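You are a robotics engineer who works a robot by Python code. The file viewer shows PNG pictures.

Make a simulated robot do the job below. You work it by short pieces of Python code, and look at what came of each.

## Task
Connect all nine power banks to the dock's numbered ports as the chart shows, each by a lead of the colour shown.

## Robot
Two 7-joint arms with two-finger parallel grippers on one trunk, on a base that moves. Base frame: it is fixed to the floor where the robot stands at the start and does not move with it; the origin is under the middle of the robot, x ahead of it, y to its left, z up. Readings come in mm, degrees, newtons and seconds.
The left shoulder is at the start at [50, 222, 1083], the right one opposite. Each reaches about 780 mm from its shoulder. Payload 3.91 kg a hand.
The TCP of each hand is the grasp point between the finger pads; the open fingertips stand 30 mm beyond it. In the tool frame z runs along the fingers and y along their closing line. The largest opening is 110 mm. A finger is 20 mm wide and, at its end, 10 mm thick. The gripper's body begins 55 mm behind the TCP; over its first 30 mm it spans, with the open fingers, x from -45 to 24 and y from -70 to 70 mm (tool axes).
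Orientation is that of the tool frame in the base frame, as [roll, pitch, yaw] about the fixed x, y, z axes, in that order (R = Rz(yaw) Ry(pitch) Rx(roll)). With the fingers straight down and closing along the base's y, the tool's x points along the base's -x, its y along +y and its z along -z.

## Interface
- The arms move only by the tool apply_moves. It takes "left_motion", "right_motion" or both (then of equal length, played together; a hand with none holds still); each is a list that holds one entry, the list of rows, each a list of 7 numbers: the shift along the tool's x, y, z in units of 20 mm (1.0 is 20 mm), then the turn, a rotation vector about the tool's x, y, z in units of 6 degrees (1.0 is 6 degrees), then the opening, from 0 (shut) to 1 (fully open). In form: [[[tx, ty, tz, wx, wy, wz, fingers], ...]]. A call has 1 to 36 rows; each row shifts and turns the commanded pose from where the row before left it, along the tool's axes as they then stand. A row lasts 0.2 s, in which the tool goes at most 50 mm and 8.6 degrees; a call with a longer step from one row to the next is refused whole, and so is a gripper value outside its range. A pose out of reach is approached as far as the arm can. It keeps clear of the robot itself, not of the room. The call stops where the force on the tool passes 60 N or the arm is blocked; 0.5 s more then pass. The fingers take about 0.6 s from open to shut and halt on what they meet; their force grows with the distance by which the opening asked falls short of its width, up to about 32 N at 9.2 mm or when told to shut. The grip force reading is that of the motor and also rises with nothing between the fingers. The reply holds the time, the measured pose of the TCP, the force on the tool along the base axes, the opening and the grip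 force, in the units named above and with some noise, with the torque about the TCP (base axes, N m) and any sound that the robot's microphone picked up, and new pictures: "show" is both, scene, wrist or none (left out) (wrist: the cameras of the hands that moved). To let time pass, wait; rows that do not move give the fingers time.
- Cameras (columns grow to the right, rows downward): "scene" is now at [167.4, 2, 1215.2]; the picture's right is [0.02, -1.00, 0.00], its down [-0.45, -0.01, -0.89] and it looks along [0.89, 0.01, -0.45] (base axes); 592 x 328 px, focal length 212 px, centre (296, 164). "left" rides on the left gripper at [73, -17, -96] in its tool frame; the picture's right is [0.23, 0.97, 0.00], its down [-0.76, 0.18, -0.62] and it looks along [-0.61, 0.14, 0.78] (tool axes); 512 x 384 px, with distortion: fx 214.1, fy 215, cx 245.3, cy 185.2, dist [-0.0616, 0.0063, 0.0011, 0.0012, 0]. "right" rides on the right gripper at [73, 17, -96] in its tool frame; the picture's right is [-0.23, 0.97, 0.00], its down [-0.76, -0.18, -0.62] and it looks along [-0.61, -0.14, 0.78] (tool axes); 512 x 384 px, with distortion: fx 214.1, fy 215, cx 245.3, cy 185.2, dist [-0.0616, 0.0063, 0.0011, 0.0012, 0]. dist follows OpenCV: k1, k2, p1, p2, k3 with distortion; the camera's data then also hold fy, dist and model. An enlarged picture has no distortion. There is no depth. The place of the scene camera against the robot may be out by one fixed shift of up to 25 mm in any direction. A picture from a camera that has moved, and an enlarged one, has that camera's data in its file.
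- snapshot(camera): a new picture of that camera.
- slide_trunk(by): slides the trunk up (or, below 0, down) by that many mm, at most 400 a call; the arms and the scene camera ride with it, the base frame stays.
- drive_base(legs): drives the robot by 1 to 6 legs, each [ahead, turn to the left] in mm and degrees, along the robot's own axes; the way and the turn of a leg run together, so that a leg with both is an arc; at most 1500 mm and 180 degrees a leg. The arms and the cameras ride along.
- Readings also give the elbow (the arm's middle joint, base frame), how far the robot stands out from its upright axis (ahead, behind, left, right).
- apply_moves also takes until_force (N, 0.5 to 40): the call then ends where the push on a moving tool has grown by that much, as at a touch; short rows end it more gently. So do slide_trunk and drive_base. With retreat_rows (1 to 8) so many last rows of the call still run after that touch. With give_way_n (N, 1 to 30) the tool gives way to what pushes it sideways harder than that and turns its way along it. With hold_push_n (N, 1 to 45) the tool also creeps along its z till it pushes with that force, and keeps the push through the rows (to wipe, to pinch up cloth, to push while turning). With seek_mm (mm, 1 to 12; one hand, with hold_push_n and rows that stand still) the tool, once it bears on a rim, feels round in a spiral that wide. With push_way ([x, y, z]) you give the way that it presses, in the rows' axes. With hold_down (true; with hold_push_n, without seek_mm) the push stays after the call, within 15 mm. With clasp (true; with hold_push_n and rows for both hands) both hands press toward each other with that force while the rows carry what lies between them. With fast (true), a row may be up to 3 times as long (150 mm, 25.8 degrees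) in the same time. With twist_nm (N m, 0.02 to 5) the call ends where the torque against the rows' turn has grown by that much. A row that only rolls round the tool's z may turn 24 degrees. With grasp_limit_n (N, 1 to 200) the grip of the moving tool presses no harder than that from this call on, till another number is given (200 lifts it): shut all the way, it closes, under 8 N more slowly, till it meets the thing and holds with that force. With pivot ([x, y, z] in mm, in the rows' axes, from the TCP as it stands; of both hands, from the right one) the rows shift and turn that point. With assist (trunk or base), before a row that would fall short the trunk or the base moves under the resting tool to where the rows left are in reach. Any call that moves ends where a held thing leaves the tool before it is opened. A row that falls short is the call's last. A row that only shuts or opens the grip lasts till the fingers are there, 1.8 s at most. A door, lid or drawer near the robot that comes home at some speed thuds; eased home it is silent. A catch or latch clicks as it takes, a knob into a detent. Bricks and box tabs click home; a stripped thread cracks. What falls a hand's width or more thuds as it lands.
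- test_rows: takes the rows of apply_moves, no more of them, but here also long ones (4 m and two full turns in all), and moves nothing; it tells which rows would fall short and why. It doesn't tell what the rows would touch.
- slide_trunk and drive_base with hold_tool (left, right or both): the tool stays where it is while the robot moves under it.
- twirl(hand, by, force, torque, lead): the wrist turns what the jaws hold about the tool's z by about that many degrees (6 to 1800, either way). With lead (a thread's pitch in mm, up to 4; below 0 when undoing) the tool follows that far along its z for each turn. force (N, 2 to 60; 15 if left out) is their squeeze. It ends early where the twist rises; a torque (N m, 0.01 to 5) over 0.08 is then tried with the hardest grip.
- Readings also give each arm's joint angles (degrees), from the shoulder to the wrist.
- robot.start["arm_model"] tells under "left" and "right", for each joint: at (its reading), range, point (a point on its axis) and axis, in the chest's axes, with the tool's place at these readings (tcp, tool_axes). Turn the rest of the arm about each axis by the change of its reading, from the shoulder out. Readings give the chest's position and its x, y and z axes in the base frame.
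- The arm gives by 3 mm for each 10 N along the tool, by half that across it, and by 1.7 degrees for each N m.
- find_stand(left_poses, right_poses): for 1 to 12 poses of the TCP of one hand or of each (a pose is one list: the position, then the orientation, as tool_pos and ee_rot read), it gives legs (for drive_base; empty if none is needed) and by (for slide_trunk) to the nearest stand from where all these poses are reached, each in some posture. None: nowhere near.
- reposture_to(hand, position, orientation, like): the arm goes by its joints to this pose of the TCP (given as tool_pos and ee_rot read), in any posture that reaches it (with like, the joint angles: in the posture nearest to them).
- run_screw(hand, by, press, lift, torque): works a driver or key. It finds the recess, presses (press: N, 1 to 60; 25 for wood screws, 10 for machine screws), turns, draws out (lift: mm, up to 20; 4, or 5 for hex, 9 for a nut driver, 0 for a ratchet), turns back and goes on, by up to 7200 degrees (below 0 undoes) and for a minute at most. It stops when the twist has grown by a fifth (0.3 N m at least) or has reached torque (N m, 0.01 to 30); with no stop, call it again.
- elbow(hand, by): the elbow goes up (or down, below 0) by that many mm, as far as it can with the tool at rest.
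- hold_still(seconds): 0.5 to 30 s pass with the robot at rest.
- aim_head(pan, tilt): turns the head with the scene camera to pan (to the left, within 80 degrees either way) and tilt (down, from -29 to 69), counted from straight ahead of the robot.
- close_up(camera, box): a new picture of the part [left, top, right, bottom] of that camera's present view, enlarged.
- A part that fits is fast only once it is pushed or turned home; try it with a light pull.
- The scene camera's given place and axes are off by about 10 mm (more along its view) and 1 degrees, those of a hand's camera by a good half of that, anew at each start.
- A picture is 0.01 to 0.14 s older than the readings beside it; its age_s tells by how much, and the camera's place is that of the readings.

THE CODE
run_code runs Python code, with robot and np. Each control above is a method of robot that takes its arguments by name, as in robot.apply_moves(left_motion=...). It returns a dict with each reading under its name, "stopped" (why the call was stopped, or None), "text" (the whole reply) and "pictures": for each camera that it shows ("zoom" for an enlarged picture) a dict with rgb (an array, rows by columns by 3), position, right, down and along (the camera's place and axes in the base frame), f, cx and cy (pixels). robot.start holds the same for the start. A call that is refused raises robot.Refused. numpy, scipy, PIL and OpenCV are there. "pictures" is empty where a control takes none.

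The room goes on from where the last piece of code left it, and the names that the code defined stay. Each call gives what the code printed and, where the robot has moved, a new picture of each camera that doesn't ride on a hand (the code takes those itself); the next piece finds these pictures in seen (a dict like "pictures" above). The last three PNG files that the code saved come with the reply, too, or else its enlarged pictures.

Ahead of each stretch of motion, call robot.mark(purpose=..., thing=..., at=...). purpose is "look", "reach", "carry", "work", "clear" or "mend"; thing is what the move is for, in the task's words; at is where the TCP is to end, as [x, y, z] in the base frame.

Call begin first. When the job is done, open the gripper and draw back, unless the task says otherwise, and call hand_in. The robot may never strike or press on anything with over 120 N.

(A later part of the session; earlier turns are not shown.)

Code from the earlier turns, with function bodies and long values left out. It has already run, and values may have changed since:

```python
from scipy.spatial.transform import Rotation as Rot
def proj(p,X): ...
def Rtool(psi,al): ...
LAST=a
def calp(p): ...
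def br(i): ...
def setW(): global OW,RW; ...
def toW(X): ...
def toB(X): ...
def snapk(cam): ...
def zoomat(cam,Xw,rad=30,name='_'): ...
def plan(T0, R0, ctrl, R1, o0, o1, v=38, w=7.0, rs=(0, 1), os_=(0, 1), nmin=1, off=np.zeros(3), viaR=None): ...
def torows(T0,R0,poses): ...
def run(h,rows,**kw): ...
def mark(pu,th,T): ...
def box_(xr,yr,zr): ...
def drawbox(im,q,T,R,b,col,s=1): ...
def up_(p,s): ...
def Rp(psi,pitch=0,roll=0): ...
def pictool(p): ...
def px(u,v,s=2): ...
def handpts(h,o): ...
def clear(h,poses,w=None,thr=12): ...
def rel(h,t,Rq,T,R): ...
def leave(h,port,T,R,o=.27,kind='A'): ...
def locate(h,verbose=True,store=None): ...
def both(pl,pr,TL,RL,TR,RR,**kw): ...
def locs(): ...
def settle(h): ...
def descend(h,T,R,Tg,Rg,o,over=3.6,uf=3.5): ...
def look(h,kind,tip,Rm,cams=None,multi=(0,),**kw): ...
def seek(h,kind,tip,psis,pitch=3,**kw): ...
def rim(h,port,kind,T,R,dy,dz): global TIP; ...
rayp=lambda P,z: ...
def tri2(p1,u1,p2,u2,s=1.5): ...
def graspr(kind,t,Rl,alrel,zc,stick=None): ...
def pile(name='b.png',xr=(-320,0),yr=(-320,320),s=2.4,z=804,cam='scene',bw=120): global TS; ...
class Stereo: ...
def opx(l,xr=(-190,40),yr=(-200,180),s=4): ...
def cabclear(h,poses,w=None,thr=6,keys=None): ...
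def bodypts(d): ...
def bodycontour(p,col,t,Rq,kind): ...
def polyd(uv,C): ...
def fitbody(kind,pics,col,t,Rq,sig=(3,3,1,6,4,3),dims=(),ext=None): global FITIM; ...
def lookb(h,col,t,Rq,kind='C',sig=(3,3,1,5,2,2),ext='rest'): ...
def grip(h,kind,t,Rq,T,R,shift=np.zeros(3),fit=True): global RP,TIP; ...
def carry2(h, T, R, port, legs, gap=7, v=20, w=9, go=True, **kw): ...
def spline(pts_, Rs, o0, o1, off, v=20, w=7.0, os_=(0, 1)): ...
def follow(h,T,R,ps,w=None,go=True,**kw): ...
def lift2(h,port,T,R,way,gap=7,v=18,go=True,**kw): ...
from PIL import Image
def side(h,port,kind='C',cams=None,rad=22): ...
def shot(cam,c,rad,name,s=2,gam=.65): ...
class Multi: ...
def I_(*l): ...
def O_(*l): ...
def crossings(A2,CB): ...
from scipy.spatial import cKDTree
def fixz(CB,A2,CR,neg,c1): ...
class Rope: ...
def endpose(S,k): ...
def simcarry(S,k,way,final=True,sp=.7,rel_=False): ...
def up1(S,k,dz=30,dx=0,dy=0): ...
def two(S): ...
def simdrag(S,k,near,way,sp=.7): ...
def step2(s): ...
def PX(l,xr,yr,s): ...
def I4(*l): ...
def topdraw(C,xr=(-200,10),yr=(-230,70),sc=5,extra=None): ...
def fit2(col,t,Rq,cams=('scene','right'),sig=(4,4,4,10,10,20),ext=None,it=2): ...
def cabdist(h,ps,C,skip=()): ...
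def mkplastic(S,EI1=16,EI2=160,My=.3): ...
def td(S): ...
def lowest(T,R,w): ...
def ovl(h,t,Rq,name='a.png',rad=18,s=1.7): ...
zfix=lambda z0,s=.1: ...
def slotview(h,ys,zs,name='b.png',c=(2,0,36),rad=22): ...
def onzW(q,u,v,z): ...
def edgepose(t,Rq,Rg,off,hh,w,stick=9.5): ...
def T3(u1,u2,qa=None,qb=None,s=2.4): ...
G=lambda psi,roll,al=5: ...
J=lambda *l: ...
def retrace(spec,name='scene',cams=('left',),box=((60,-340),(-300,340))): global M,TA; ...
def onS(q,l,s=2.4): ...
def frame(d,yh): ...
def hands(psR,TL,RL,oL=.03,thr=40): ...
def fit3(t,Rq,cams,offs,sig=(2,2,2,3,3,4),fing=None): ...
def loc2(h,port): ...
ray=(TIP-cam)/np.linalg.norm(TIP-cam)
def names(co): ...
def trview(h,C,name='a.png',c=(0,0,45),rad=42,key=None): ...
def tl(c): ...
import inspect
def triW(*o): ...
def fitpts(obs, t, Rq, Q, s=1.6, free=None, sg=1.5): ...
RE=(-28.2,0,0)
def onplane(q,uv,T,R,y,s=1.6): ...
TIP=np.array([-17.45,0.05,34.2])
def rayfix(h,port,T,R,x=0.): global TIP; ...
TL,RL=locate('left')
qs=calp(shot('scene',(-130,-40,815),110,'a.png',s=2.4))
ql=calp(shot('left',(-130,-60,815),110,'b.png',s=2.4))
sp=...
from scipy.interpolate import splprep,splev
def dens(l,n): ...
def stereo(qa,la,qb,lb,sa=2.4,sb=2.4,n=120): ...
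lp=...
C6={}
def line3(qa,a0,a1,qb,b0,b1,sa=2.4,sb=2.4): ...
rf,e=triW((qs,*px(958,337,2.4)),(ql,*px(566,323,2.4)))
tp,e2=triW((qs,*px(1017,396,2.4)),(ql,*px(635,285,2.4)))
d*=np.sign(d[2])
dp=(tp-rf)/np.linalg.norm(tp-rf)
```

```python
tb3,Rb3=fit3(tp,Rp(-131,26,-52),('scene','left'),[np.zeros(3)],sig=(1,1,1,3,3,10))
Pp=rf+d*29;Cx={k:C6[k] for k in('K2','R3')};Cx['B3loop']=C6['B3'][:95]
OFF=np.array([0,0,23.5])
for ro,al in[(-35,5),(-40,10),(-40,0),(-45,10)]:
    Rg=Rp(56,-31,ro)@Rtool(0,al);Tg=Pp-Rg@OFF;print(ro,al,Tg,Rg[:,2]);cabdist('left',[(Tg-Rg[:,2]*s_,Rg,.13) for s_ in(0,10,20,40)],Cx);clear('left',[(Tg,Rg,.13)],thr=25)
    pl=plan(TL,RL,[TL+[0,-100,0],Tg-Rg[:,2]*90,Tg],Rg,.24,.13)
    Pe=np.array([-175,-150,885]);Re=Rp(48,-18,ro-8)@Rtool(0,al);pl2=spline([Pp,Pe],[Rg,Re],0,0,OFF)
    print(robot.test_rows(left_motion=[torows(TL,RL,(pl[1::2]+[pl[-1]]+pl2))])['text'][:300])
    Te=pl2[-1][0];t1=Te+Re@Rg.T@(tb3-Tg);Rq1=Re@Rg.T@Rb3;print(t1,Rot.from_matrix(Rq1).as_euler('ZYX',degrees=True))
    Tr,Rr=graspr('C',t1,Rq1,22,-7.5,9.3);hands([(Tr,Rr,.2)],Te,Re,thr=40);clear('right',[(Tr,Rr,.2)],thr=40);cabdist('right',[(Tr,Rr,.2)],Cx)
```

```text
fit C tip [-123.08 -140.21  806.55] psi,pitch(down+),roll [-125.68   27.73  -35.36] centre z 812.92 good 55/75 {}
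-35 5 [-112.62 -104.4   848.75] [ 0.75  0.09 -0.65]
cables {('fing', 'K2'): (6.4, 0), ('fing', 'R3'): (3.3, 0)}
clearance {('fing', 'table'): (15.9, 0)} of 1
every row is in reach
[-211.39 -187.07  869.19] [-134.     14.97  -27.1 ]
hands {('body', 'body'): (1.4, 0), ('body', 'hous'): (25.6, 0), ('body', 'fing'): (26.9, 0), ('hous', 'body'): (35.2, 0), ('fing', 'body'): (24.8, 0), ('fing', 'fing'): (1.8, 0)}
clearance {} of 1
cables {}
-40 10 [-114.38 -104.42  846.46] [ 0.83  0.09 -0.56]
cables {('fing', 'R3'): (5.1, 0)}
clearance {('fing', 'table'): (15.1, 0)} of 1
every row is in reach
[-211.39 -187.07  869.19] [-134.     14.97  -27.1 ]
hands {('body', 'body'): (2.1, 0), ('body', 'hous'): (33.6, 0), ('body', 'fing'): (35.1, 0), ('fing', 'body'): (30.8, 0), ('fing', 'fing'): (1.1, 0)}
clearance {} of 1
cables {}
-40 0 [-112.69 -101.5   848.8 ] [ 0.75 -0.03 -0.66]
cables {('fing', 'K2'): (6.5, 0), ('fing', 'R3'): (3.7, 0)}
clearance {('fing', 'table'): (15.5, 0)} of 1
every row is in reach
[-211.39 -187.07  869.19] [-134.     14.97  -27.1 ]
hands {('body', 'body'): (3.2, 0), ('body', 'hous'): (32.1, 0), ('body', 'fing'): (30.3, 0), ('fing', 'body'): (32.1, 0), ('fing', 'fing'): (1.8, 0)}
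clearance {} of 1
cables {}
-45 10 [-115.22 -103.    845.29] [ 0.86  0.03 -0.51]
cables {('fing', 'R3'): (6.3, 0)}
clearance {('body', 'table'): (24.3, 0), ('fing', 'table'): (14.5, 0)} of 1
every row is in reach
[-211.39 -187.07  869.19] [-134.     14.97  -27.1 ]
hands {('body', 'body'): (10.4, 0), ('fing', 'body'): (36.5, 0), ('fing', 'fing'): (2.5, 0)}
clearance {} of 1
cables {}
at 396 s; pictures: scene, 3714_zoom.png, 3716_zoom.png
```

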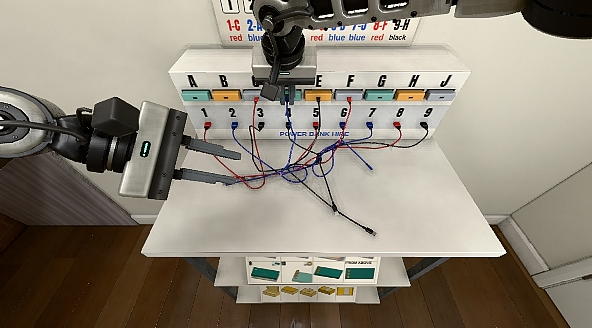

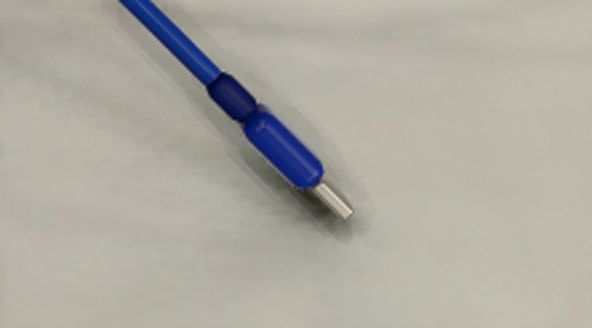

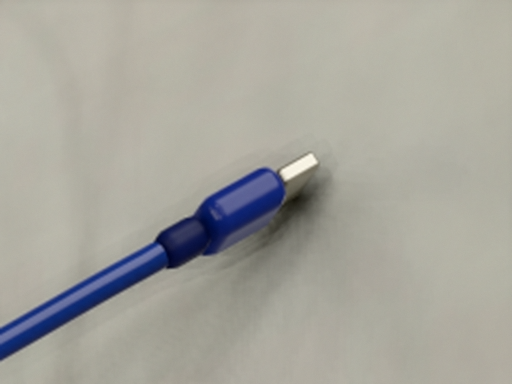

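```python
Rb3=Rp(-129,27,-52);tb3=tp
Pp=rf+d*33;Rg=Rp(56,-31,-47)@Rtool(0,8);Tg=Pp-Rg@OFF
Pe=np.array([-195,-140,890]);Re=Rp(32,-18,-55)@Rtool(0,8);Te=Pe-Re@OFF
t1=Te+Re@Rg.T@(tb3-Tg);Rq1=Re@Rg.T@Rb3;print(t1,Rot.from_matrix(Rq1).as_euler('ZYX',degrees=True))
Tr,Rr=graspr('C',t1,Rq1,22,-7.5,9.3);hands([(Tr,Rr,.2)],Te,Re,thr=40);print(Tr,Rr[:,2])
TR,RR=locate('right',False);TL,RL=locate('left',False)
pre=leave('right','D',TR,RR,o=.2,kind='C')
Tw=Tr-Rr[:,2]*85+[0,0,15];print(Tw)
pr=pre+plan(pre[-1][0],RR,[pre[-1][0]+[-25,0,35],np.array([-130,-60,1025]),np.array([-150,-190,1010]),Tw],Rr,.2,.24,v=34,w=7.5,rs=(.12,1))
T1=Tg-Rg[:,2]*30
pl=[(TL,RL,.24)]*9+plan(TL,RL,[np.array([-275,20,985]),np.array([-260,-100,950]),Tg-Rg[:,2]*80,T1],Rg,.24,.14,v=24,nmin=len(pr)-6)
print(len(pr),len(pl))
def hands2(pr,pl,thr=70):
    N=max(len(pl),len(pr));pl=pl+[pl[-1]]*(N-len(pl));pr=pr+[pr[-1]]*(N-len(pr));out=[]
    for (Ta,Ra,oa),(Tb,Rb,ob) in zip(pr,pl):
        A=np.concatenate(list(handpts('right',oa).values()))@Ra.T+Ta;B=np.concatenate(list(handpts('left',ob).values()))@Rb.T+Tb;out.append(int(cKDTree(A).query(B)[0].min()))
    print('hand gap',out)
hands2(pr,pl);clear('right',pr[3:],thr=20);clear('left',pl+[(Tg,Rg,.14)],thr=20);cabdist('left',pl+[(Tg,Rg,.13)],Cx)
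N=max(len(pl),len(pr));print(N)
print(robot.test_rows(left_motion=[torows(TL,RL,(pl+[pl[-1]]*N)[:N][:36])],right_motion=[torows(TR,RR,(pr+[pr[-1]]*N)[:N][:36])])['text'][:300])
print([np.round(T_+R_@[0,0,30]).astype(int).tolist() for T_,R_,o in pl[9::2]])
```

```text
[-245.4  -168.29  872.83] [-153.12   14.69  -43.02]
hands {('body', 'body'): (38.5, 0), ('fing', 'fing'): (5.1, 0)}
[-216.24 -171.92  897.41] [-0.46  0.48 -0.75]
[-177.5  -212.55  976.22]
31 34
hand gap [72, 71, 71, 71, 73, 75, 78, 82, 88, 88, 86, 85, 88, 93, 96, 100, 106, 113, 120, 116, 107, 99, 91, 83, 79, 68, 56, 47, 43, 42, 41, 42, 43, 44]
clearance {} of 28
clearance {('fing', 'table'): (16.2, 34)} of 35
cables {('fing', 'K2'): (8.3, 34), ('fing', 'R3'): (5.3, 34)}
34
every row is in reach
[[-248, 137, 963], [-249, 120, 963], [-250, 96, 961], [-250, 67, 958], [-248, 34, 953], [-242, 0, 945], [-232, -34, 934], [-216, -63, 918], [-194, -85, 900], [-169, -96, 881], [-146, -100, 865], [-127, -100, 854], [-113, -99, 847]]
at 396 s; pictures: scene, 3724_zoom.png, 3726_zoom.png, 3727_zoom.png
```

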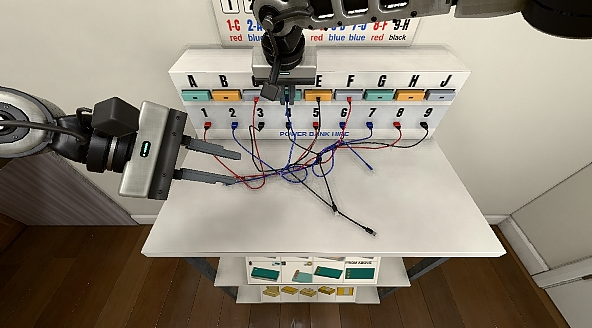

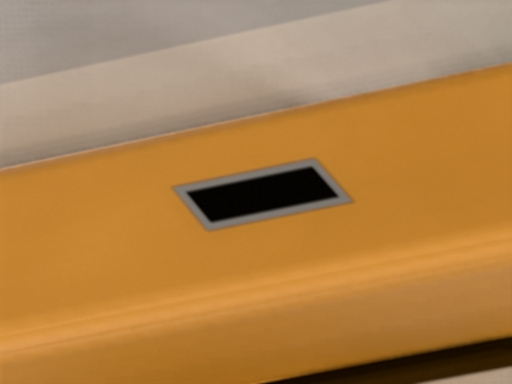

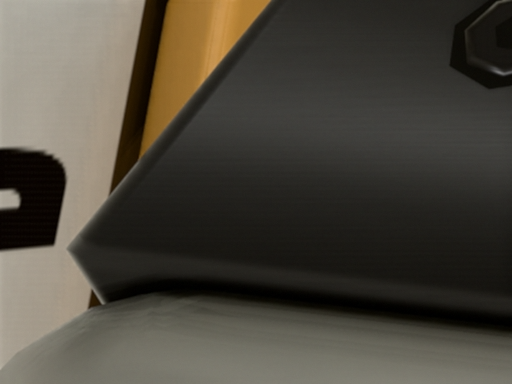

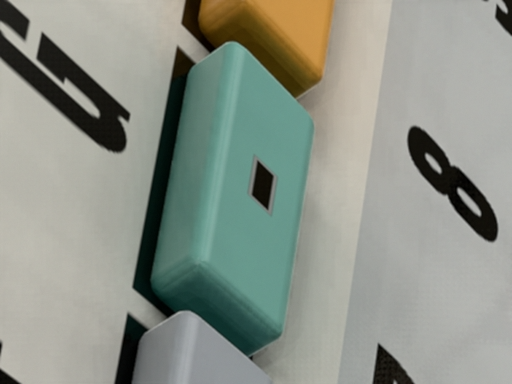

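```python
mark('clear',"port 6's blue plug",pr[5][0])
a=run('right',torows(TR,RR,pr[:6]));settle('right')
locs();TL,RL=locate('left',False)
shot('scene',(-90,0,880),110,'a.png',s=2)
qs=calp(shot('scene',(-100,-100,830),45,'b.png',s=1.6));ql=calp(shot('left',(-100,-100,830),45,'c.png',s=1.6))
for q in(qs,ql): print(proj(q,toB(np.array([rf,Pp,tp])))*1.6)
```

```text
right t=398.0 TCP [ -63.3   64.1 1007. ] psi 0.3 al 22.4 roll 0.4 F [ 0.3 -0.7  0.1] grip 22.5 0.0 q [107, 2, -108, 73, -90, 70, -108] | 
scene corr [ 0.    0.2  -0.04 -0.   -0.    0.  ] 5
[[585.12 333.46]
 [471.13 218.52]
 [681.38 434.38]]
[[492.95 241.87]
 [366.51 309.4 ]
 [600.32 178.64]]
at 398 s; pictures: scene, a.png, b.png, c.png
```

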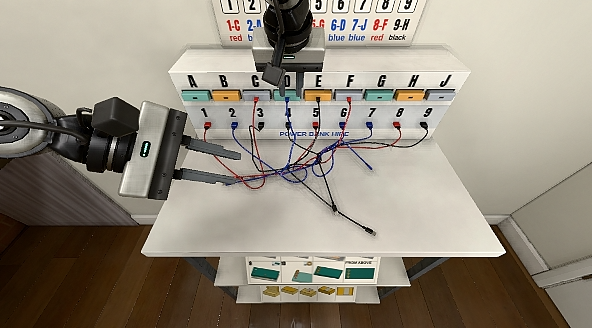

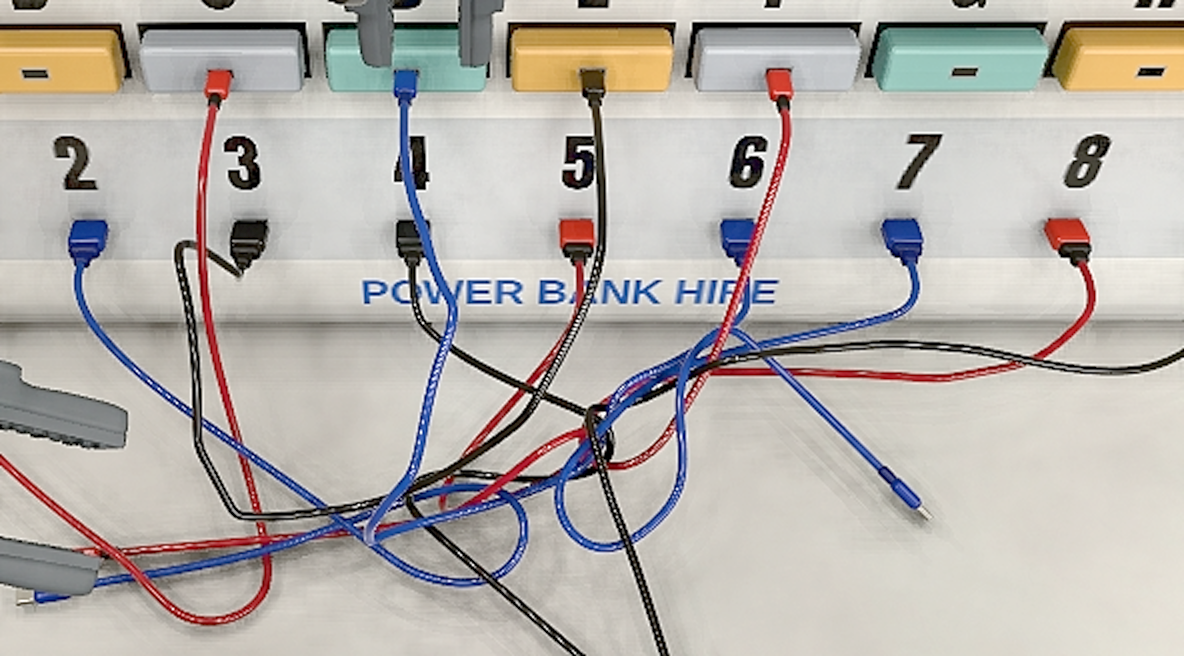

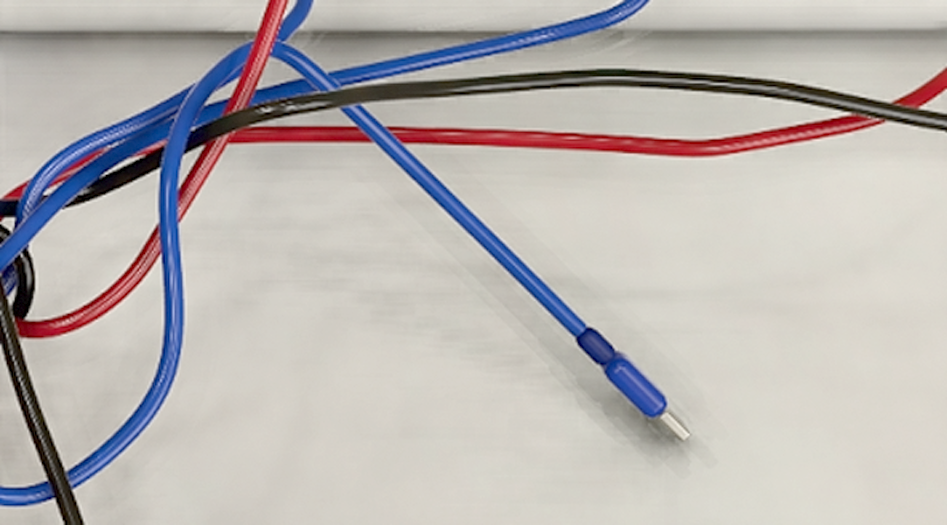

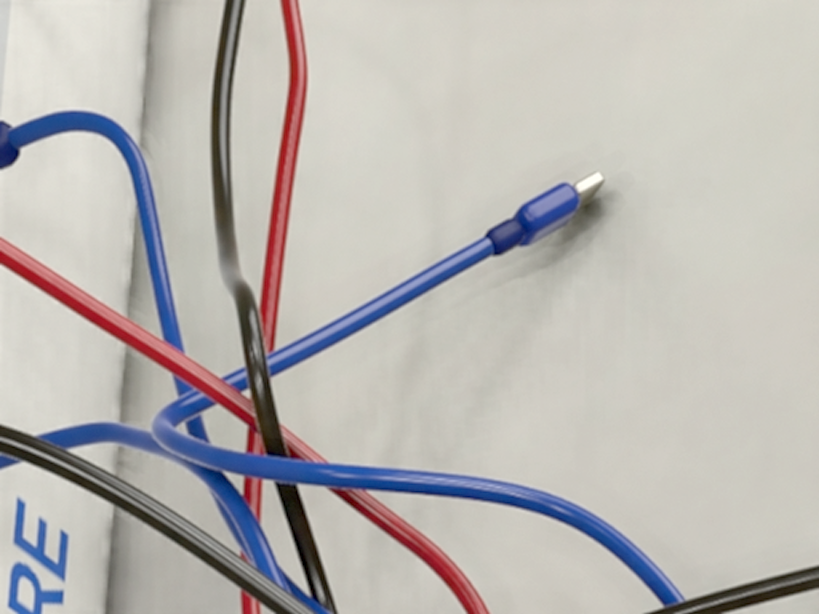

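```python
THING="port 7's blue lead"
mark('reach',THING,Tg)
a=both(pl[7:],pr[6:],TL,RL,pr[5][0],pr[5][1]);settle('left')
h='left';T,R=locate(h);locs()
B3c=np.array([rf+d*s_ for s_ in np.arange(0,60,3.)])
print(R.T@(Pp-T),R.T@d)
trview(h,{'B':B3c,'K2':C6['K2'],'R3':C6['R3']},key='B',c=(0,0,50),rad=45)
shot('scene',(-110,-100,840),60,'b.png',s=1.6)
```

```text
left t=404.0 TCP [-139.9  -97.   860.8] psi 27.3 al 49.1 roll -39.0 F [ 0.2 -0.2 -0.9] grip 15.4 0.2 q [80, -13, -119, 84, -156, 84, -15] | 
right t=404.0 TCP [-178.1 -212.1  977.5] psi -140.0 al 2.3 roll -41.6 F [ 0.1  0.  -0.1] grip 25.3 0.0 q [102, 49, -116, 80, -39, 90, -19] | 
locate left ['G', 'H'] corr [ 2.79  0.   -0.13 -0.    0.01  0.  ] res 0.2 TCP [-141.26  -97.4   861.74]
scene corr [-0.11  0.18 -0.06 -0.    0.    0.  ] 3
[-0.66 -2.06 54.82] [-0.99  0.    0.12]
at 404 s; pictures: scene, a.png, b.png
```

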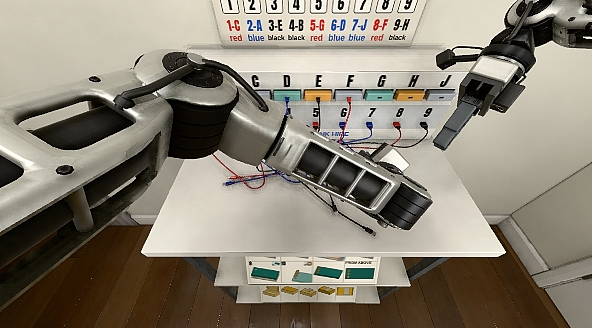

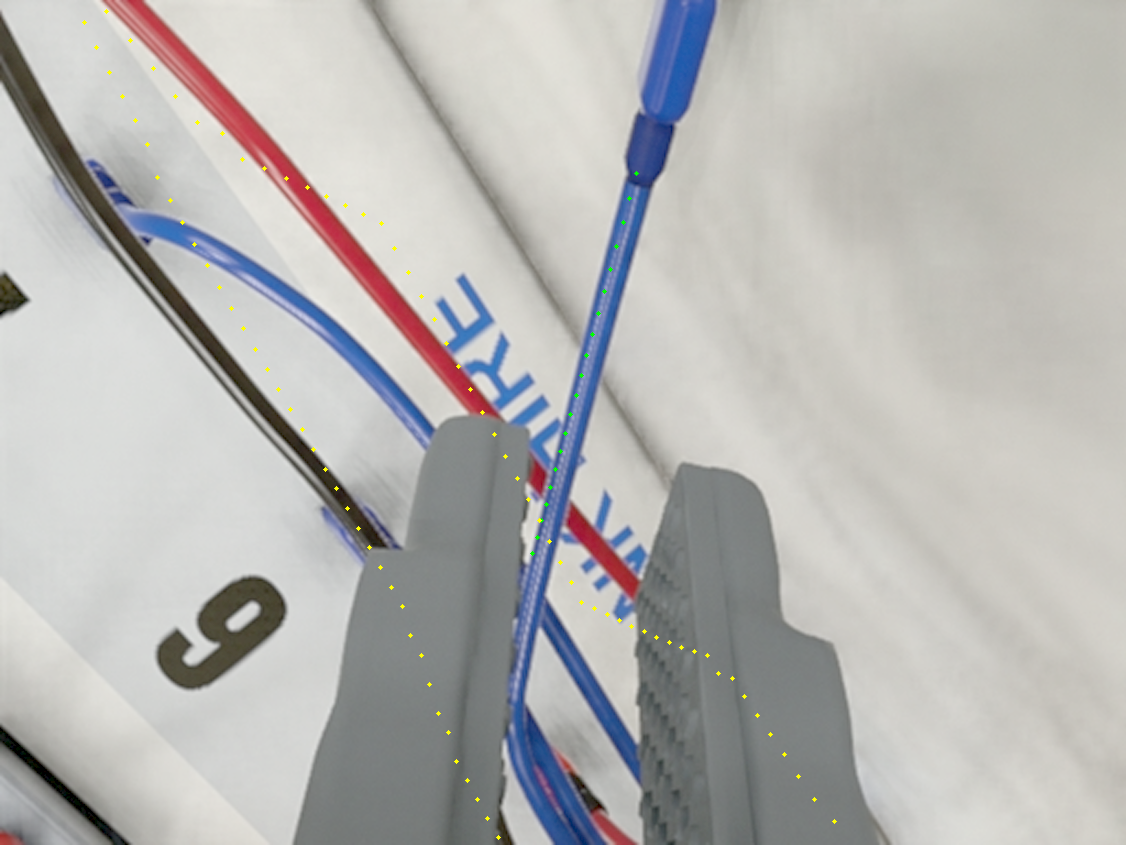

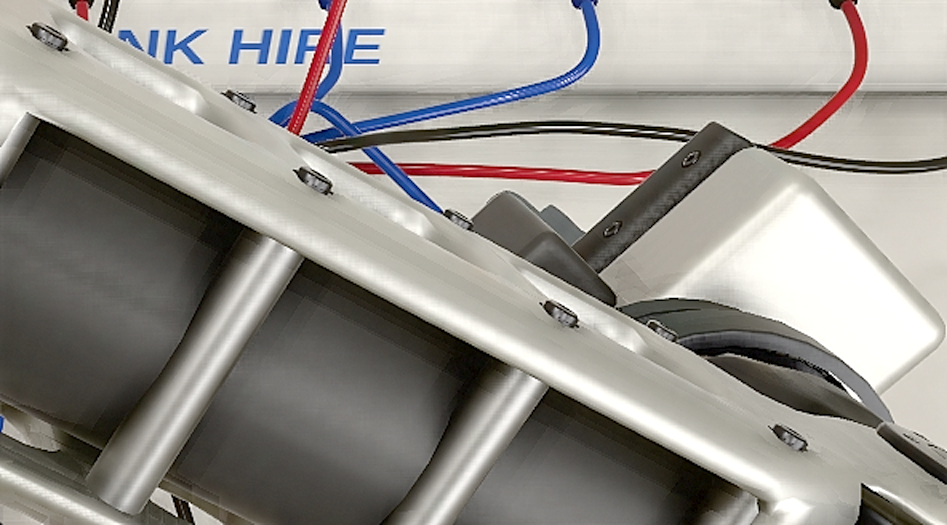

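```python
Tg=Pp+R[:,1]*.5-Rg@OFF
ps=plan(T,R,[Tg-Rg[:,2]*15,Tg],Rg,.14,.125,v=9,w=3)
pl2=spline([Pp,Pe],[Rg,Re],0,0,OFF)
print(robot.test_rows(left_motion=[torows(T,R,ps+pl2)])['text'][:300])
a=run(h,torows(T,R,ps),until_force=4);settle(h);T,R=locate(h)
print(R.T@(Pp-T))
trview(h,{'B':B3c},key='B',c=(0,0,25),rad=35)
```

```text
every row is in reach
left t=405.7 TCP [-110.   -99.7  847.6] psi 27.4 al 49.1 roll -39.0 F [-0.4 -0.5 -0.3] grip 14.3 0.0 q [79, -14, -120, 76, -157, 78, -17] | 
locate left ['G'] corr [ 1.3   0.06  0.71 -0.    0.02 -0.  ] res 0.1 TCP [-111.77  -99.54  847.32]
[ 0.15  0.86 22.07]
at 406 s; pictures: scene, a.png
```

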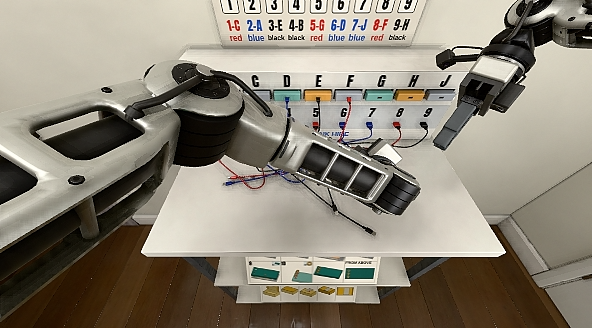

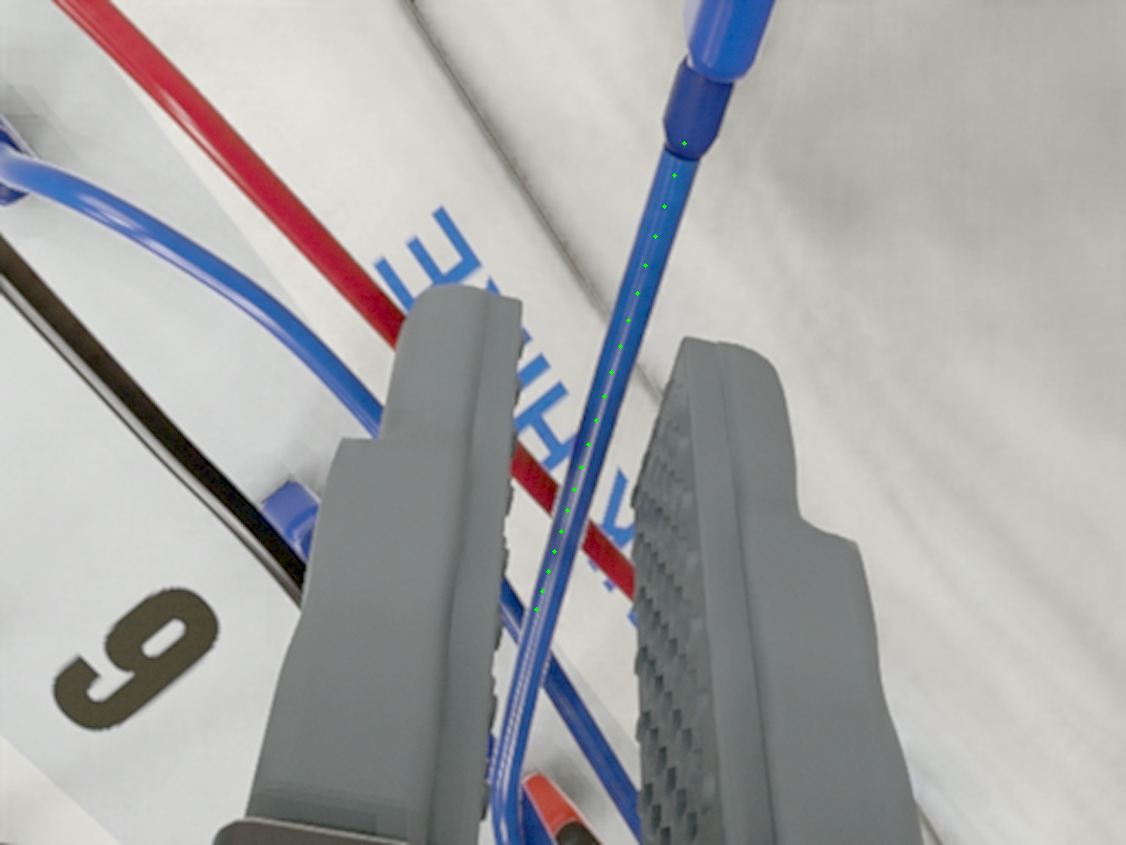

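```python
a=run(h,torows(T,R,[(T,R,0)]))
w=a['left_grip_width']
if 1.5<w<3.4:
    P0=T+R@OFF
    pl2=spline([P0,np.array([-140,-118,855]),Pe],[R,Rp(46,-26,-50)@Rtool(0,8),Re],0,0,OFF,v=15)
    TR,RR=locate('right',False);hands2([(TR,RR,.24)],pl2);cabdist(h,pl2,{k:C6[k] for k in('K2','R3')})
    mark('carry',THING+', to the right hand',pl2[-1][0])
    a=follow(h,T,R,pl2,3,until_force=5)
    T,R=locate(h);TR,RR=locate('right');locs()
Image.fromarray(br(up_(snapk('left'),2))).save('b.png');Image.fromarray(br(up_(snapk('right'),2))).save('c.png')
```

```text
left t=406.3 TCP [-110.2  -99.7  847.6] psi 27.0 al 49.6 roll -38.9 F [0.4 0.1 0.1] grip 2.2 32.0 q [79, -14, -120, 76, -157, 78, -17] | 
hand gap [48, 49, 50, 49, 48, 52, 58, 63]
cables {}
clearance {} of 8
left t=411.5 TCP [-211.7 -127.2  901.4] psi 7.7 al 38.3 roll -50.7 F [ 0.6 -0.2 -0.9] grip 2.2 32.0 q [112, -21, -138, 108, -164, 58, 26] | 
locate left ['G'] corr [ 0.82  1.5   0.11 -0.02  0.02 -0.01] res 0.2 TCP [-211.78 -127.55  901.01]
locate right [] corr [0. 0. 0. 0. 0. 0.] res 0.0 TCP [-179.4  -214.28  976.58]
scene corr [-0.01  0.14 -0.01 -0.    0.   -0.  ] 5
at 413 s; pictures: scene, b.png, c.png
```

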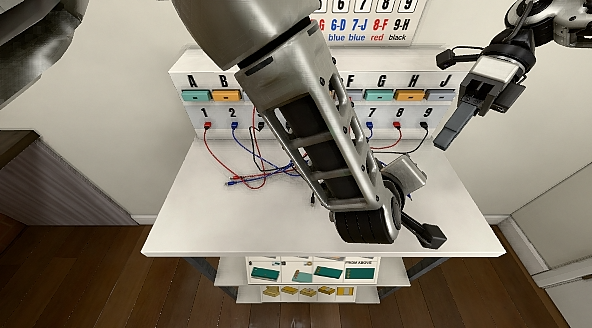

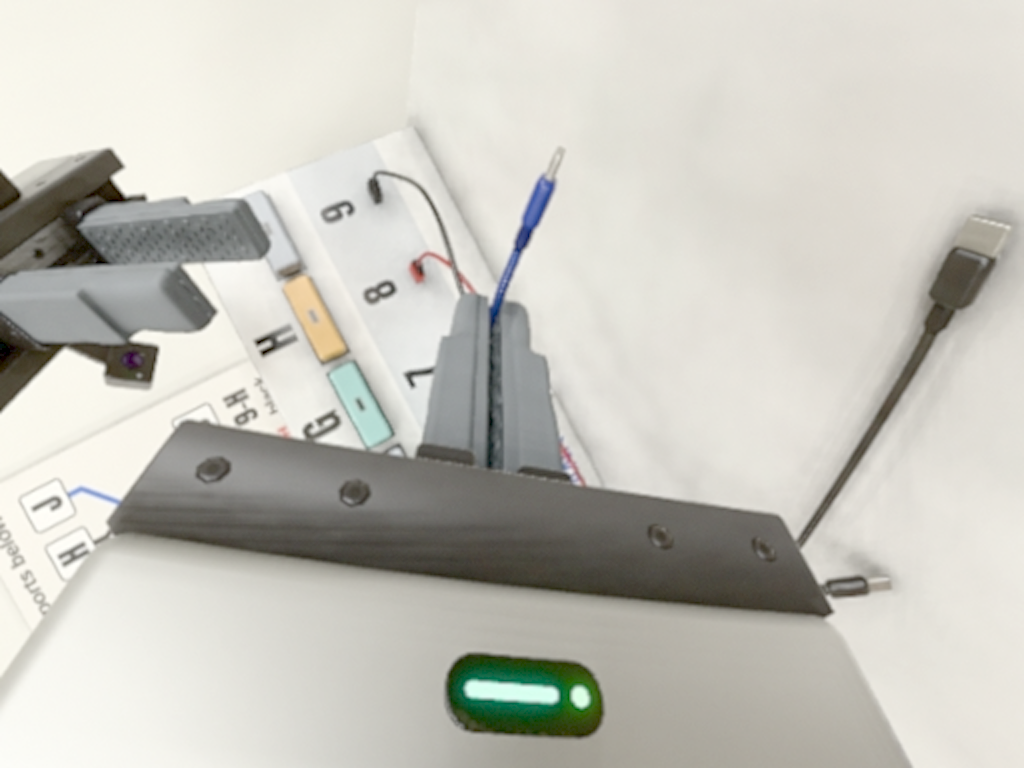

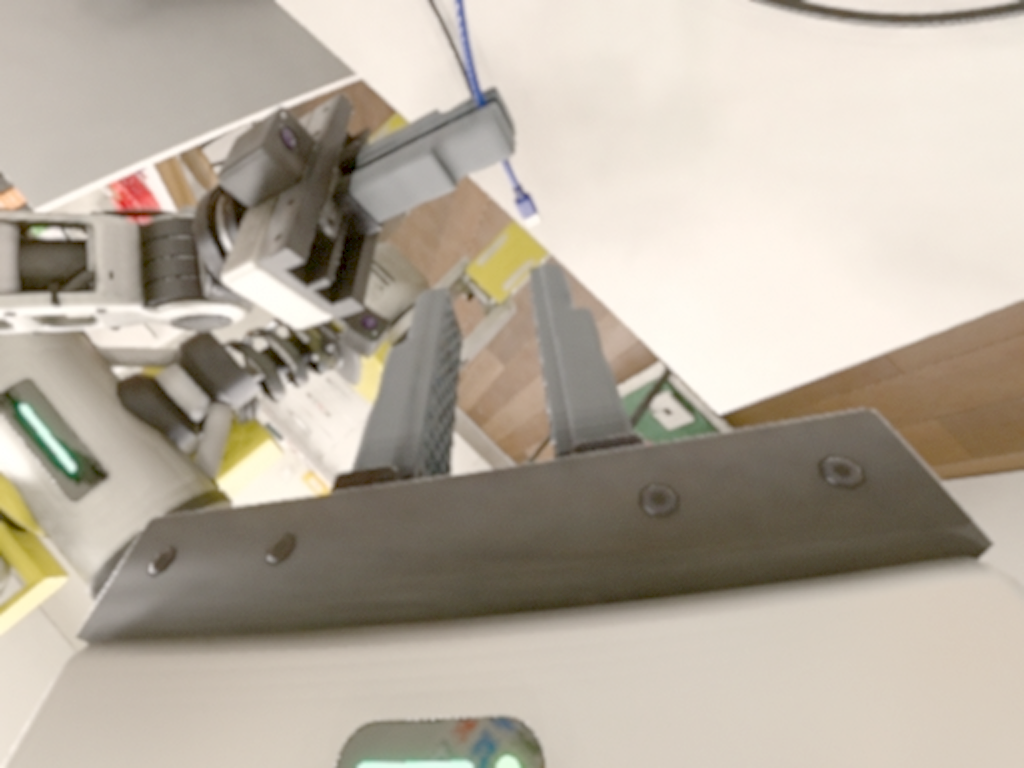

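```python
TL,RL=T,R
tp,e=triW((calp(snapk('left')),*px(561,149)),(calp(snapk('right')),*px(532,222)));print(tp,e)
Q={}
for c_,n_ in zip(('left','right'),'ab'):
    p=zoomat(c_,tp+Rq1@[-15,0,0],19);Q[c_]=calp(p);Image.fromarray(br(up_(p,1.6))).save(n_+'.png')
```

```text
[-243.99 -170.09  864.87] [0.2, 0.2]
at 413 s; pictures: a.png, b.png
```

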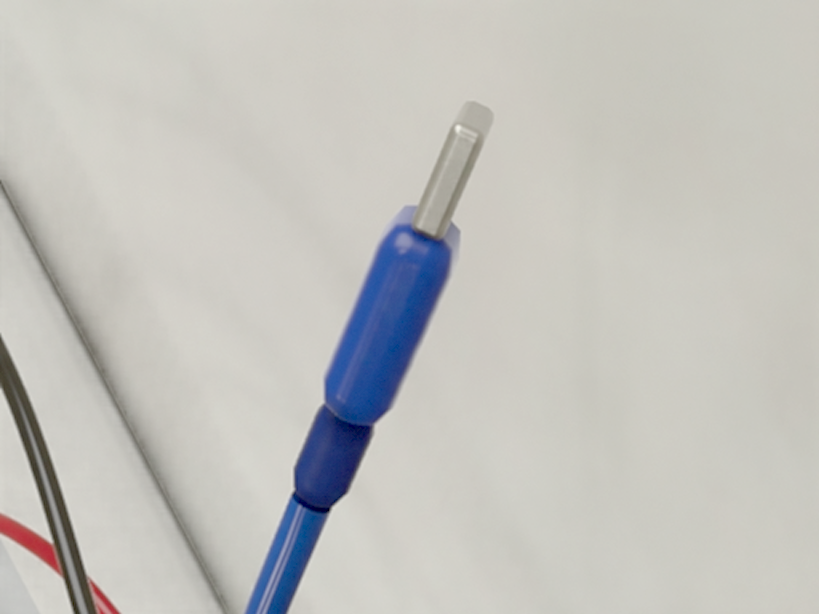

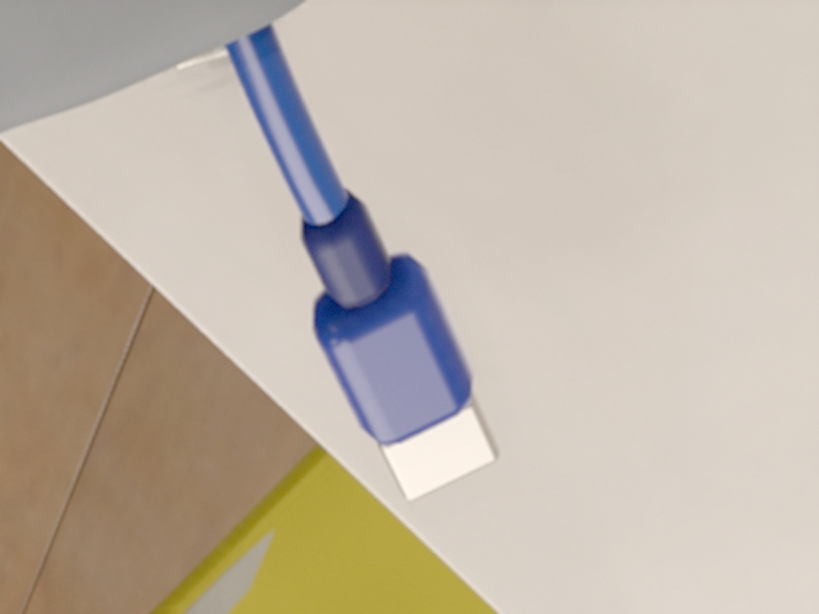

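```python
obs={'left':[((0,-4.15,0),(466,129)),((0,4.15,0),(480,104)),((-6.7,-4.15,0),(428,235)),(RE,(311,502))],'right':[((0,-4,1.25),(409,500)),((0,4,1.25),(494,457)),(RE,(326,209))]}
t,Rq,sh=fitpts(obs,tp,Rq1,Q,free='right');t=t+sh
h='right';T,R=pictool(snapk(h))
Tg,Rg=graspr('C',t,Rq,22,-7.5,9.3);print(Tg,R.T@(Tg-T),Rot.from_matrix(R.T@Rg).as_rotvec(degrees=True))
pr=plan(T,R,[Tg-Rg[:,2]*55,Tg-Rg[:,2]*20],Rg,.24,.2,v=18,rs=(0,.8))
hands(pr+[(Tg,Rg,.2)],TL+sh,RL,thr=50);print(robot.test_rows(right_motion=[torows(T,R,pr+[(Tg,Rg,.2)])])['text'][:300])
Image.fromarray(ovl('left',t-sh,Rq,None,s=1.3)).save('a.png');Image.fromarray(ovl('right',t,Rq,None,s=1.3)).save('b.png')
```

```text
tip [-246.33 -169.02  866.79] [-147.36   25.32  -46.87] shift [ 2.1  -2.03 -3.04] res px [ 1.1  1.5 -0.8  0.8 -2.3  0.1  2.5 -3.5 -2.2  0.2  2.9 -1.1 -1.4  1. ]
[-217.99 -175.1   891.37] [ -0.31  15.4  100.24] [  0.95   3.59 -12.77]
hands {('fing', 'fing'): (13.3, 6), ('body', 'body'): (37.2, 6), ('fing', 'body'): (46.7, 6)}
every row is in reach
at 413 s; pictures: scene, a.png, b.png
```

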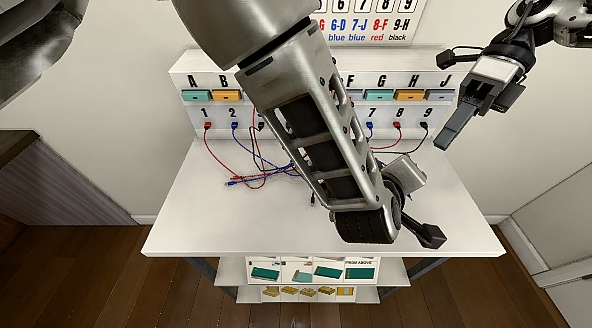

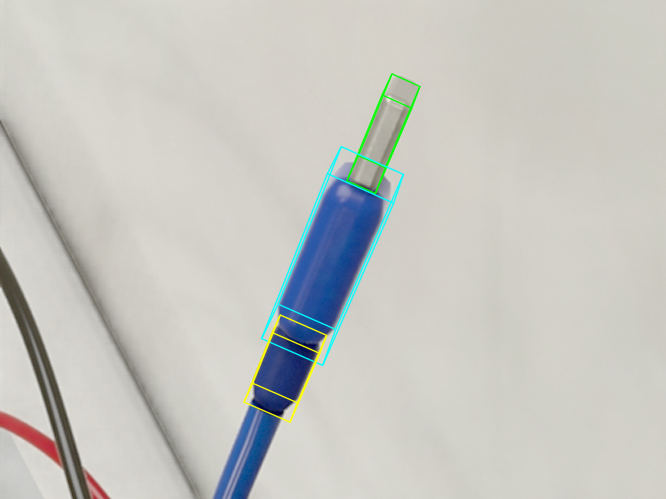

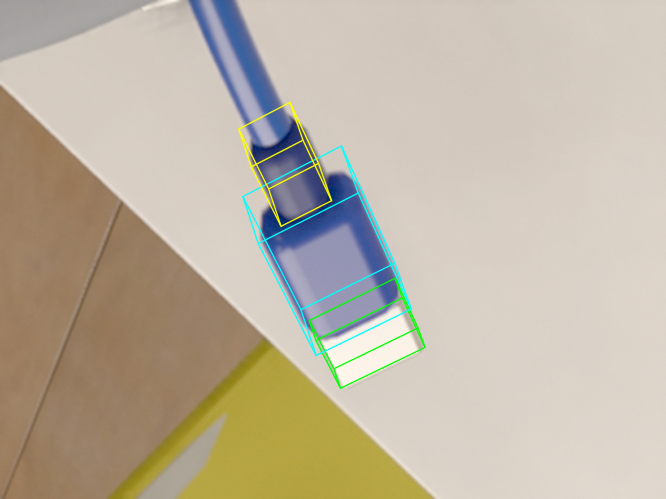

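```python
THING="port 7's blue plug"
mark('reach',THING,Tg)
a=run(h,torows(T,R,pr));settle(h);T,R=locate(h);TL,RL=locate('left')
Q={}
for c_,n_ in zip(('left','right'),'ab'):
    p=zoomat(c_,t+Rq@[-15,0,(8 if c_=='left' else 0)],24 if c_=='left' else 19);q=Q[c_]=calp(p);im=br(up_(p,1.6))
    if c_=='left':
        w=LAST['right_grip_width']/2
        for sg in(1,-1): drawbox(im,q,T,R,box_((-10,10),(sg*w,sg*(w+10)),(10,30)),(255,0,255),1.6)
    Image.fromarray(im).save(n_+'.png')
```

```text
right t=415.2 TCP [-206.2 -184.9  908. ] psi -123.0 al -12.5 roll -41.1 F [0.4 0.  0. ] grip 21.8 0.1 q [94, 52, -115, 89, -43, 76, -31] | 
locate right [] corr [0. 0. 0. 0. 0. 0.] res 0.0 TCP [-208.08 -185.21  907.28]
locate left ['G', 'H'] corr [ 0.86  1.4   0.05 -0.02  0.02  0.  ] res 0.4 TCP [-211.86 -127.63  900.96]
at 415 s; pictures: scene, a.png, b.png
```

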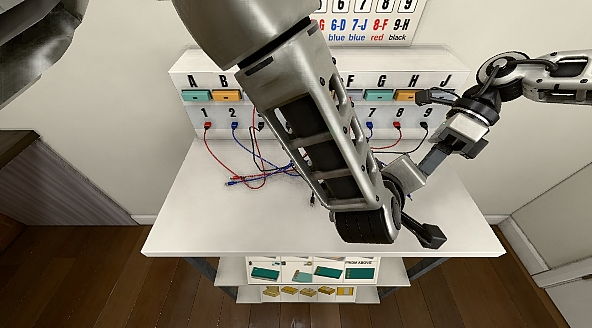

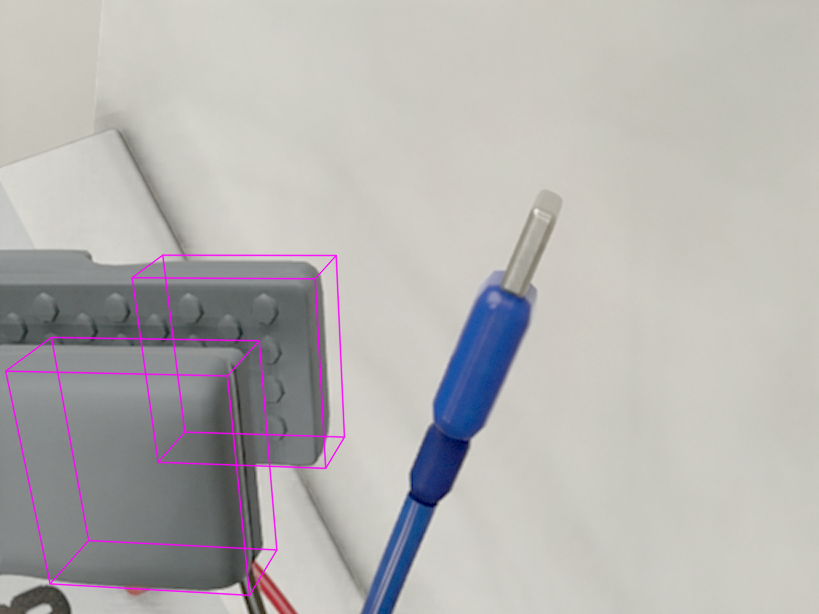

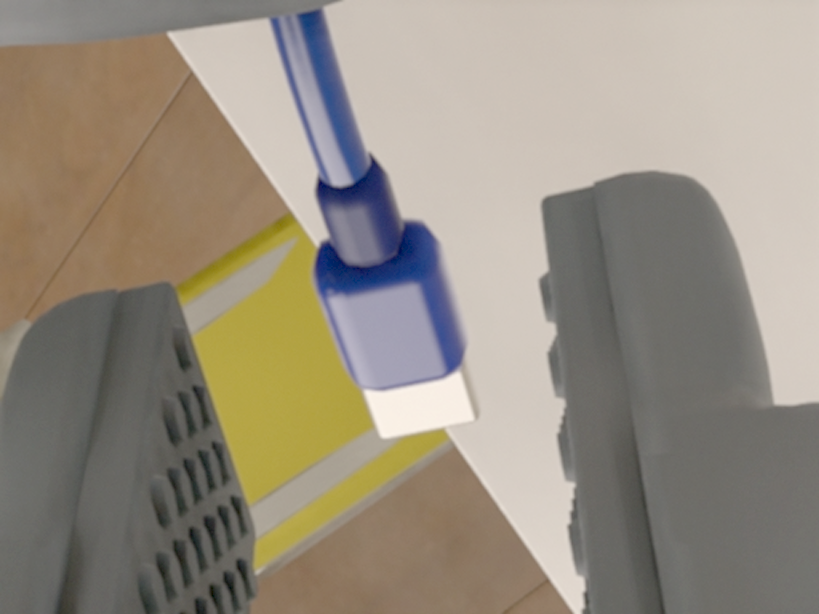

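```python
obs={'left':[((0,-4.15,0),(541,213)),((0,4.15,0),(551,193)),((-6.7,-4.15,0),(513,294)),(RE,(423,498))],'right':[((0,-4,1.25),(383,438)),((0,4,1.25),(475,420)),(RE,(345,170))]}
t,Rq,sh=fitpts(obs,t,Rq,Q,free='right',sg=.6);t=t+sh*.5
Tg,Rg=graspr('C',t,Rq,22,-7.5,9.6);print(R.T@(Tg-T),Rot.from_matrix(R.T@Rg).as_rotvec(degrees=True))
ps=plan(T,R,[Tg],Rg,.2,.17,v=7,w=3,rs=(0,.7));hands(ps,TL,RL,thr=30)
a=run(h,torows(T,R,ps));settle(h);T,R=locate(h,False);rel(h,t,Rq,T,R)
for c_,n_ in zip(('left','right'),'ab'):
    p=zoomat(c_,t+Rq@[-15,0,0],20);q=Q[c_]=calp(p);im=br(up_(p,1.6));drawbox(im,q,t,Rq,box_((-6.7,0),(-4.15,4.15),(-1.25,1.25)),(0,255,0),1.6)
    if c_=='left':
        w=LAST['right_grip_width']/2
        for sg in(1,-1): drawbox(im,q,T,R,box_((-10,10),(sg*w,sg*(w+10)),(10,30)),(255,0,255),1.6)
    Image.fromarray(im).save(n_+'.png')
```

```text
tip [-244.46 -169.72  865.52] [-147.21   25.24  -45.64] shift [ 0.42  0.32 -0.57] res px [ 1.1  1.8 -1.   1.5 -1.7  0.1  2.7 -3.9 -2.4  0.6  3.3 -0.4 -1.2  0.6]
[ 0.13 -2.03 20.9 ] [-0.99 -0.11  0.28]
hands {('fing', 'fing'): (12.2, 3)}
right t=416.5 TCP [-218.6 -173.5  891.8] psi -123.6 al -12.2 roll -40.3 F [ 0.3  0.2 -0.9] grip 18.6 0.1 q [92, 52, -116, 92, -45, 71, -29] | 
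low corner in plug frame [-26.21   1.22  -8.97] front corner [-7.65  1.25 -1.5 ] low z 870.0 rel [  0.08 -21.93  -0.06]
at 416 s; pictures: scene, a.png, b.png
```

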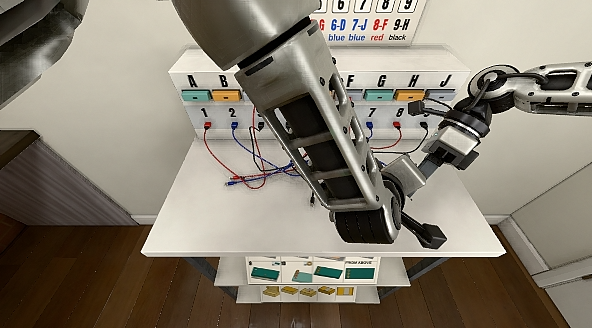

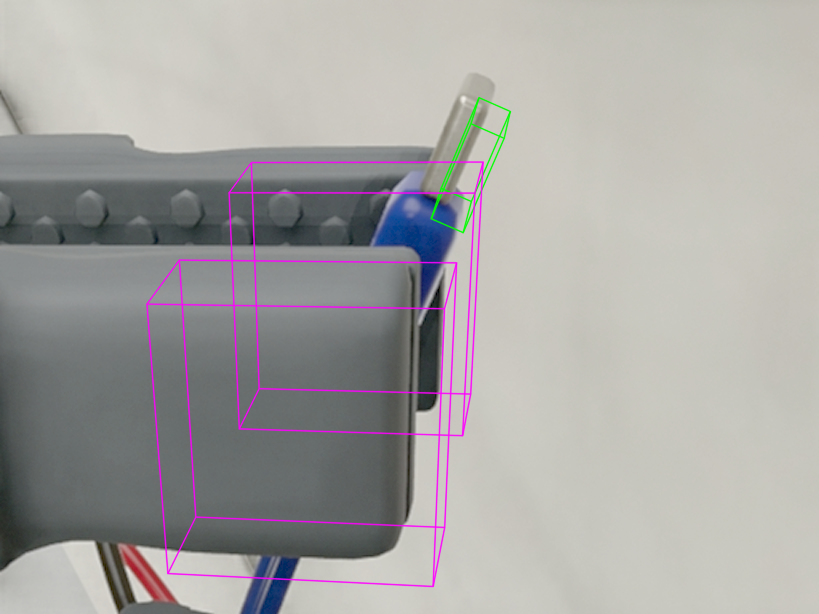

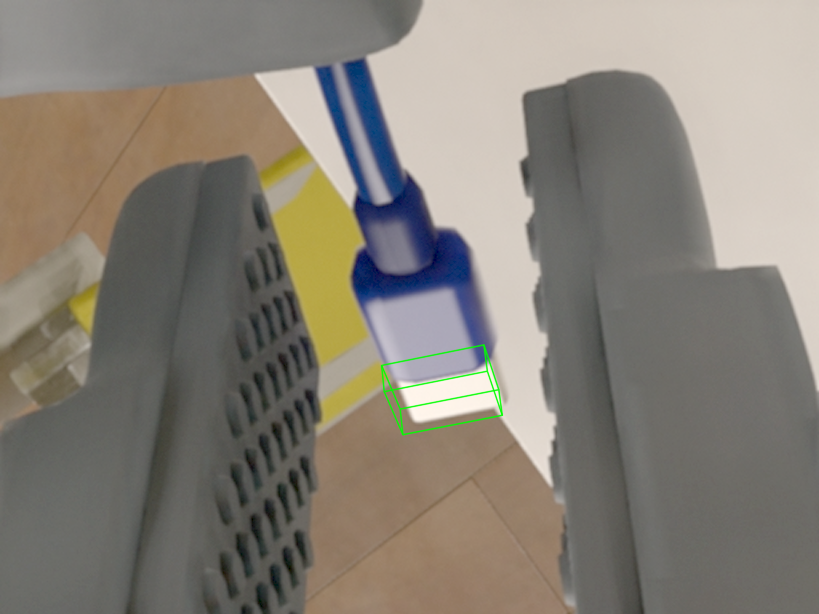

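```python
t=t+Rq@[0.2,.8,-.6]
T,R=grip(h,'C',t,Rq,T,R,shift=Rq@[-1.3,-.4,.7],fit=False);TL,RL=locate('left',False)
tt=T+R@TIP;print(TIP)
for c_,n_ in zip(('left','right'),'ab'):
    p=zoomat(c_,tt+Rq@[-15,0,0],20);q=Q[c_]=calp(p);im=br(up_(p,1.6))
    if c_=='left':
        w=LAST['right_grip_width']/2+1.1
        for sg in(1,-1): drawbox(im,q,T,R,box_((-10,10),(sg*w,sg*w),(10,30)),(255,0,255),1.6)
    Image.fromarray(im).save(n_+'.png')
```

```text
right t=417.2 TCP [-218.1 -173.7  894.2] psi -123.7 al -12.1 roll -40.4 F [-1.  -1.2 -0.4] grip 8.4 32.1 q [92, 52, -116, 92, -45, 72, -29] | 
[-18.57   0.    33.23]
at 417 s; pictures: scene, a.png, b.png
```

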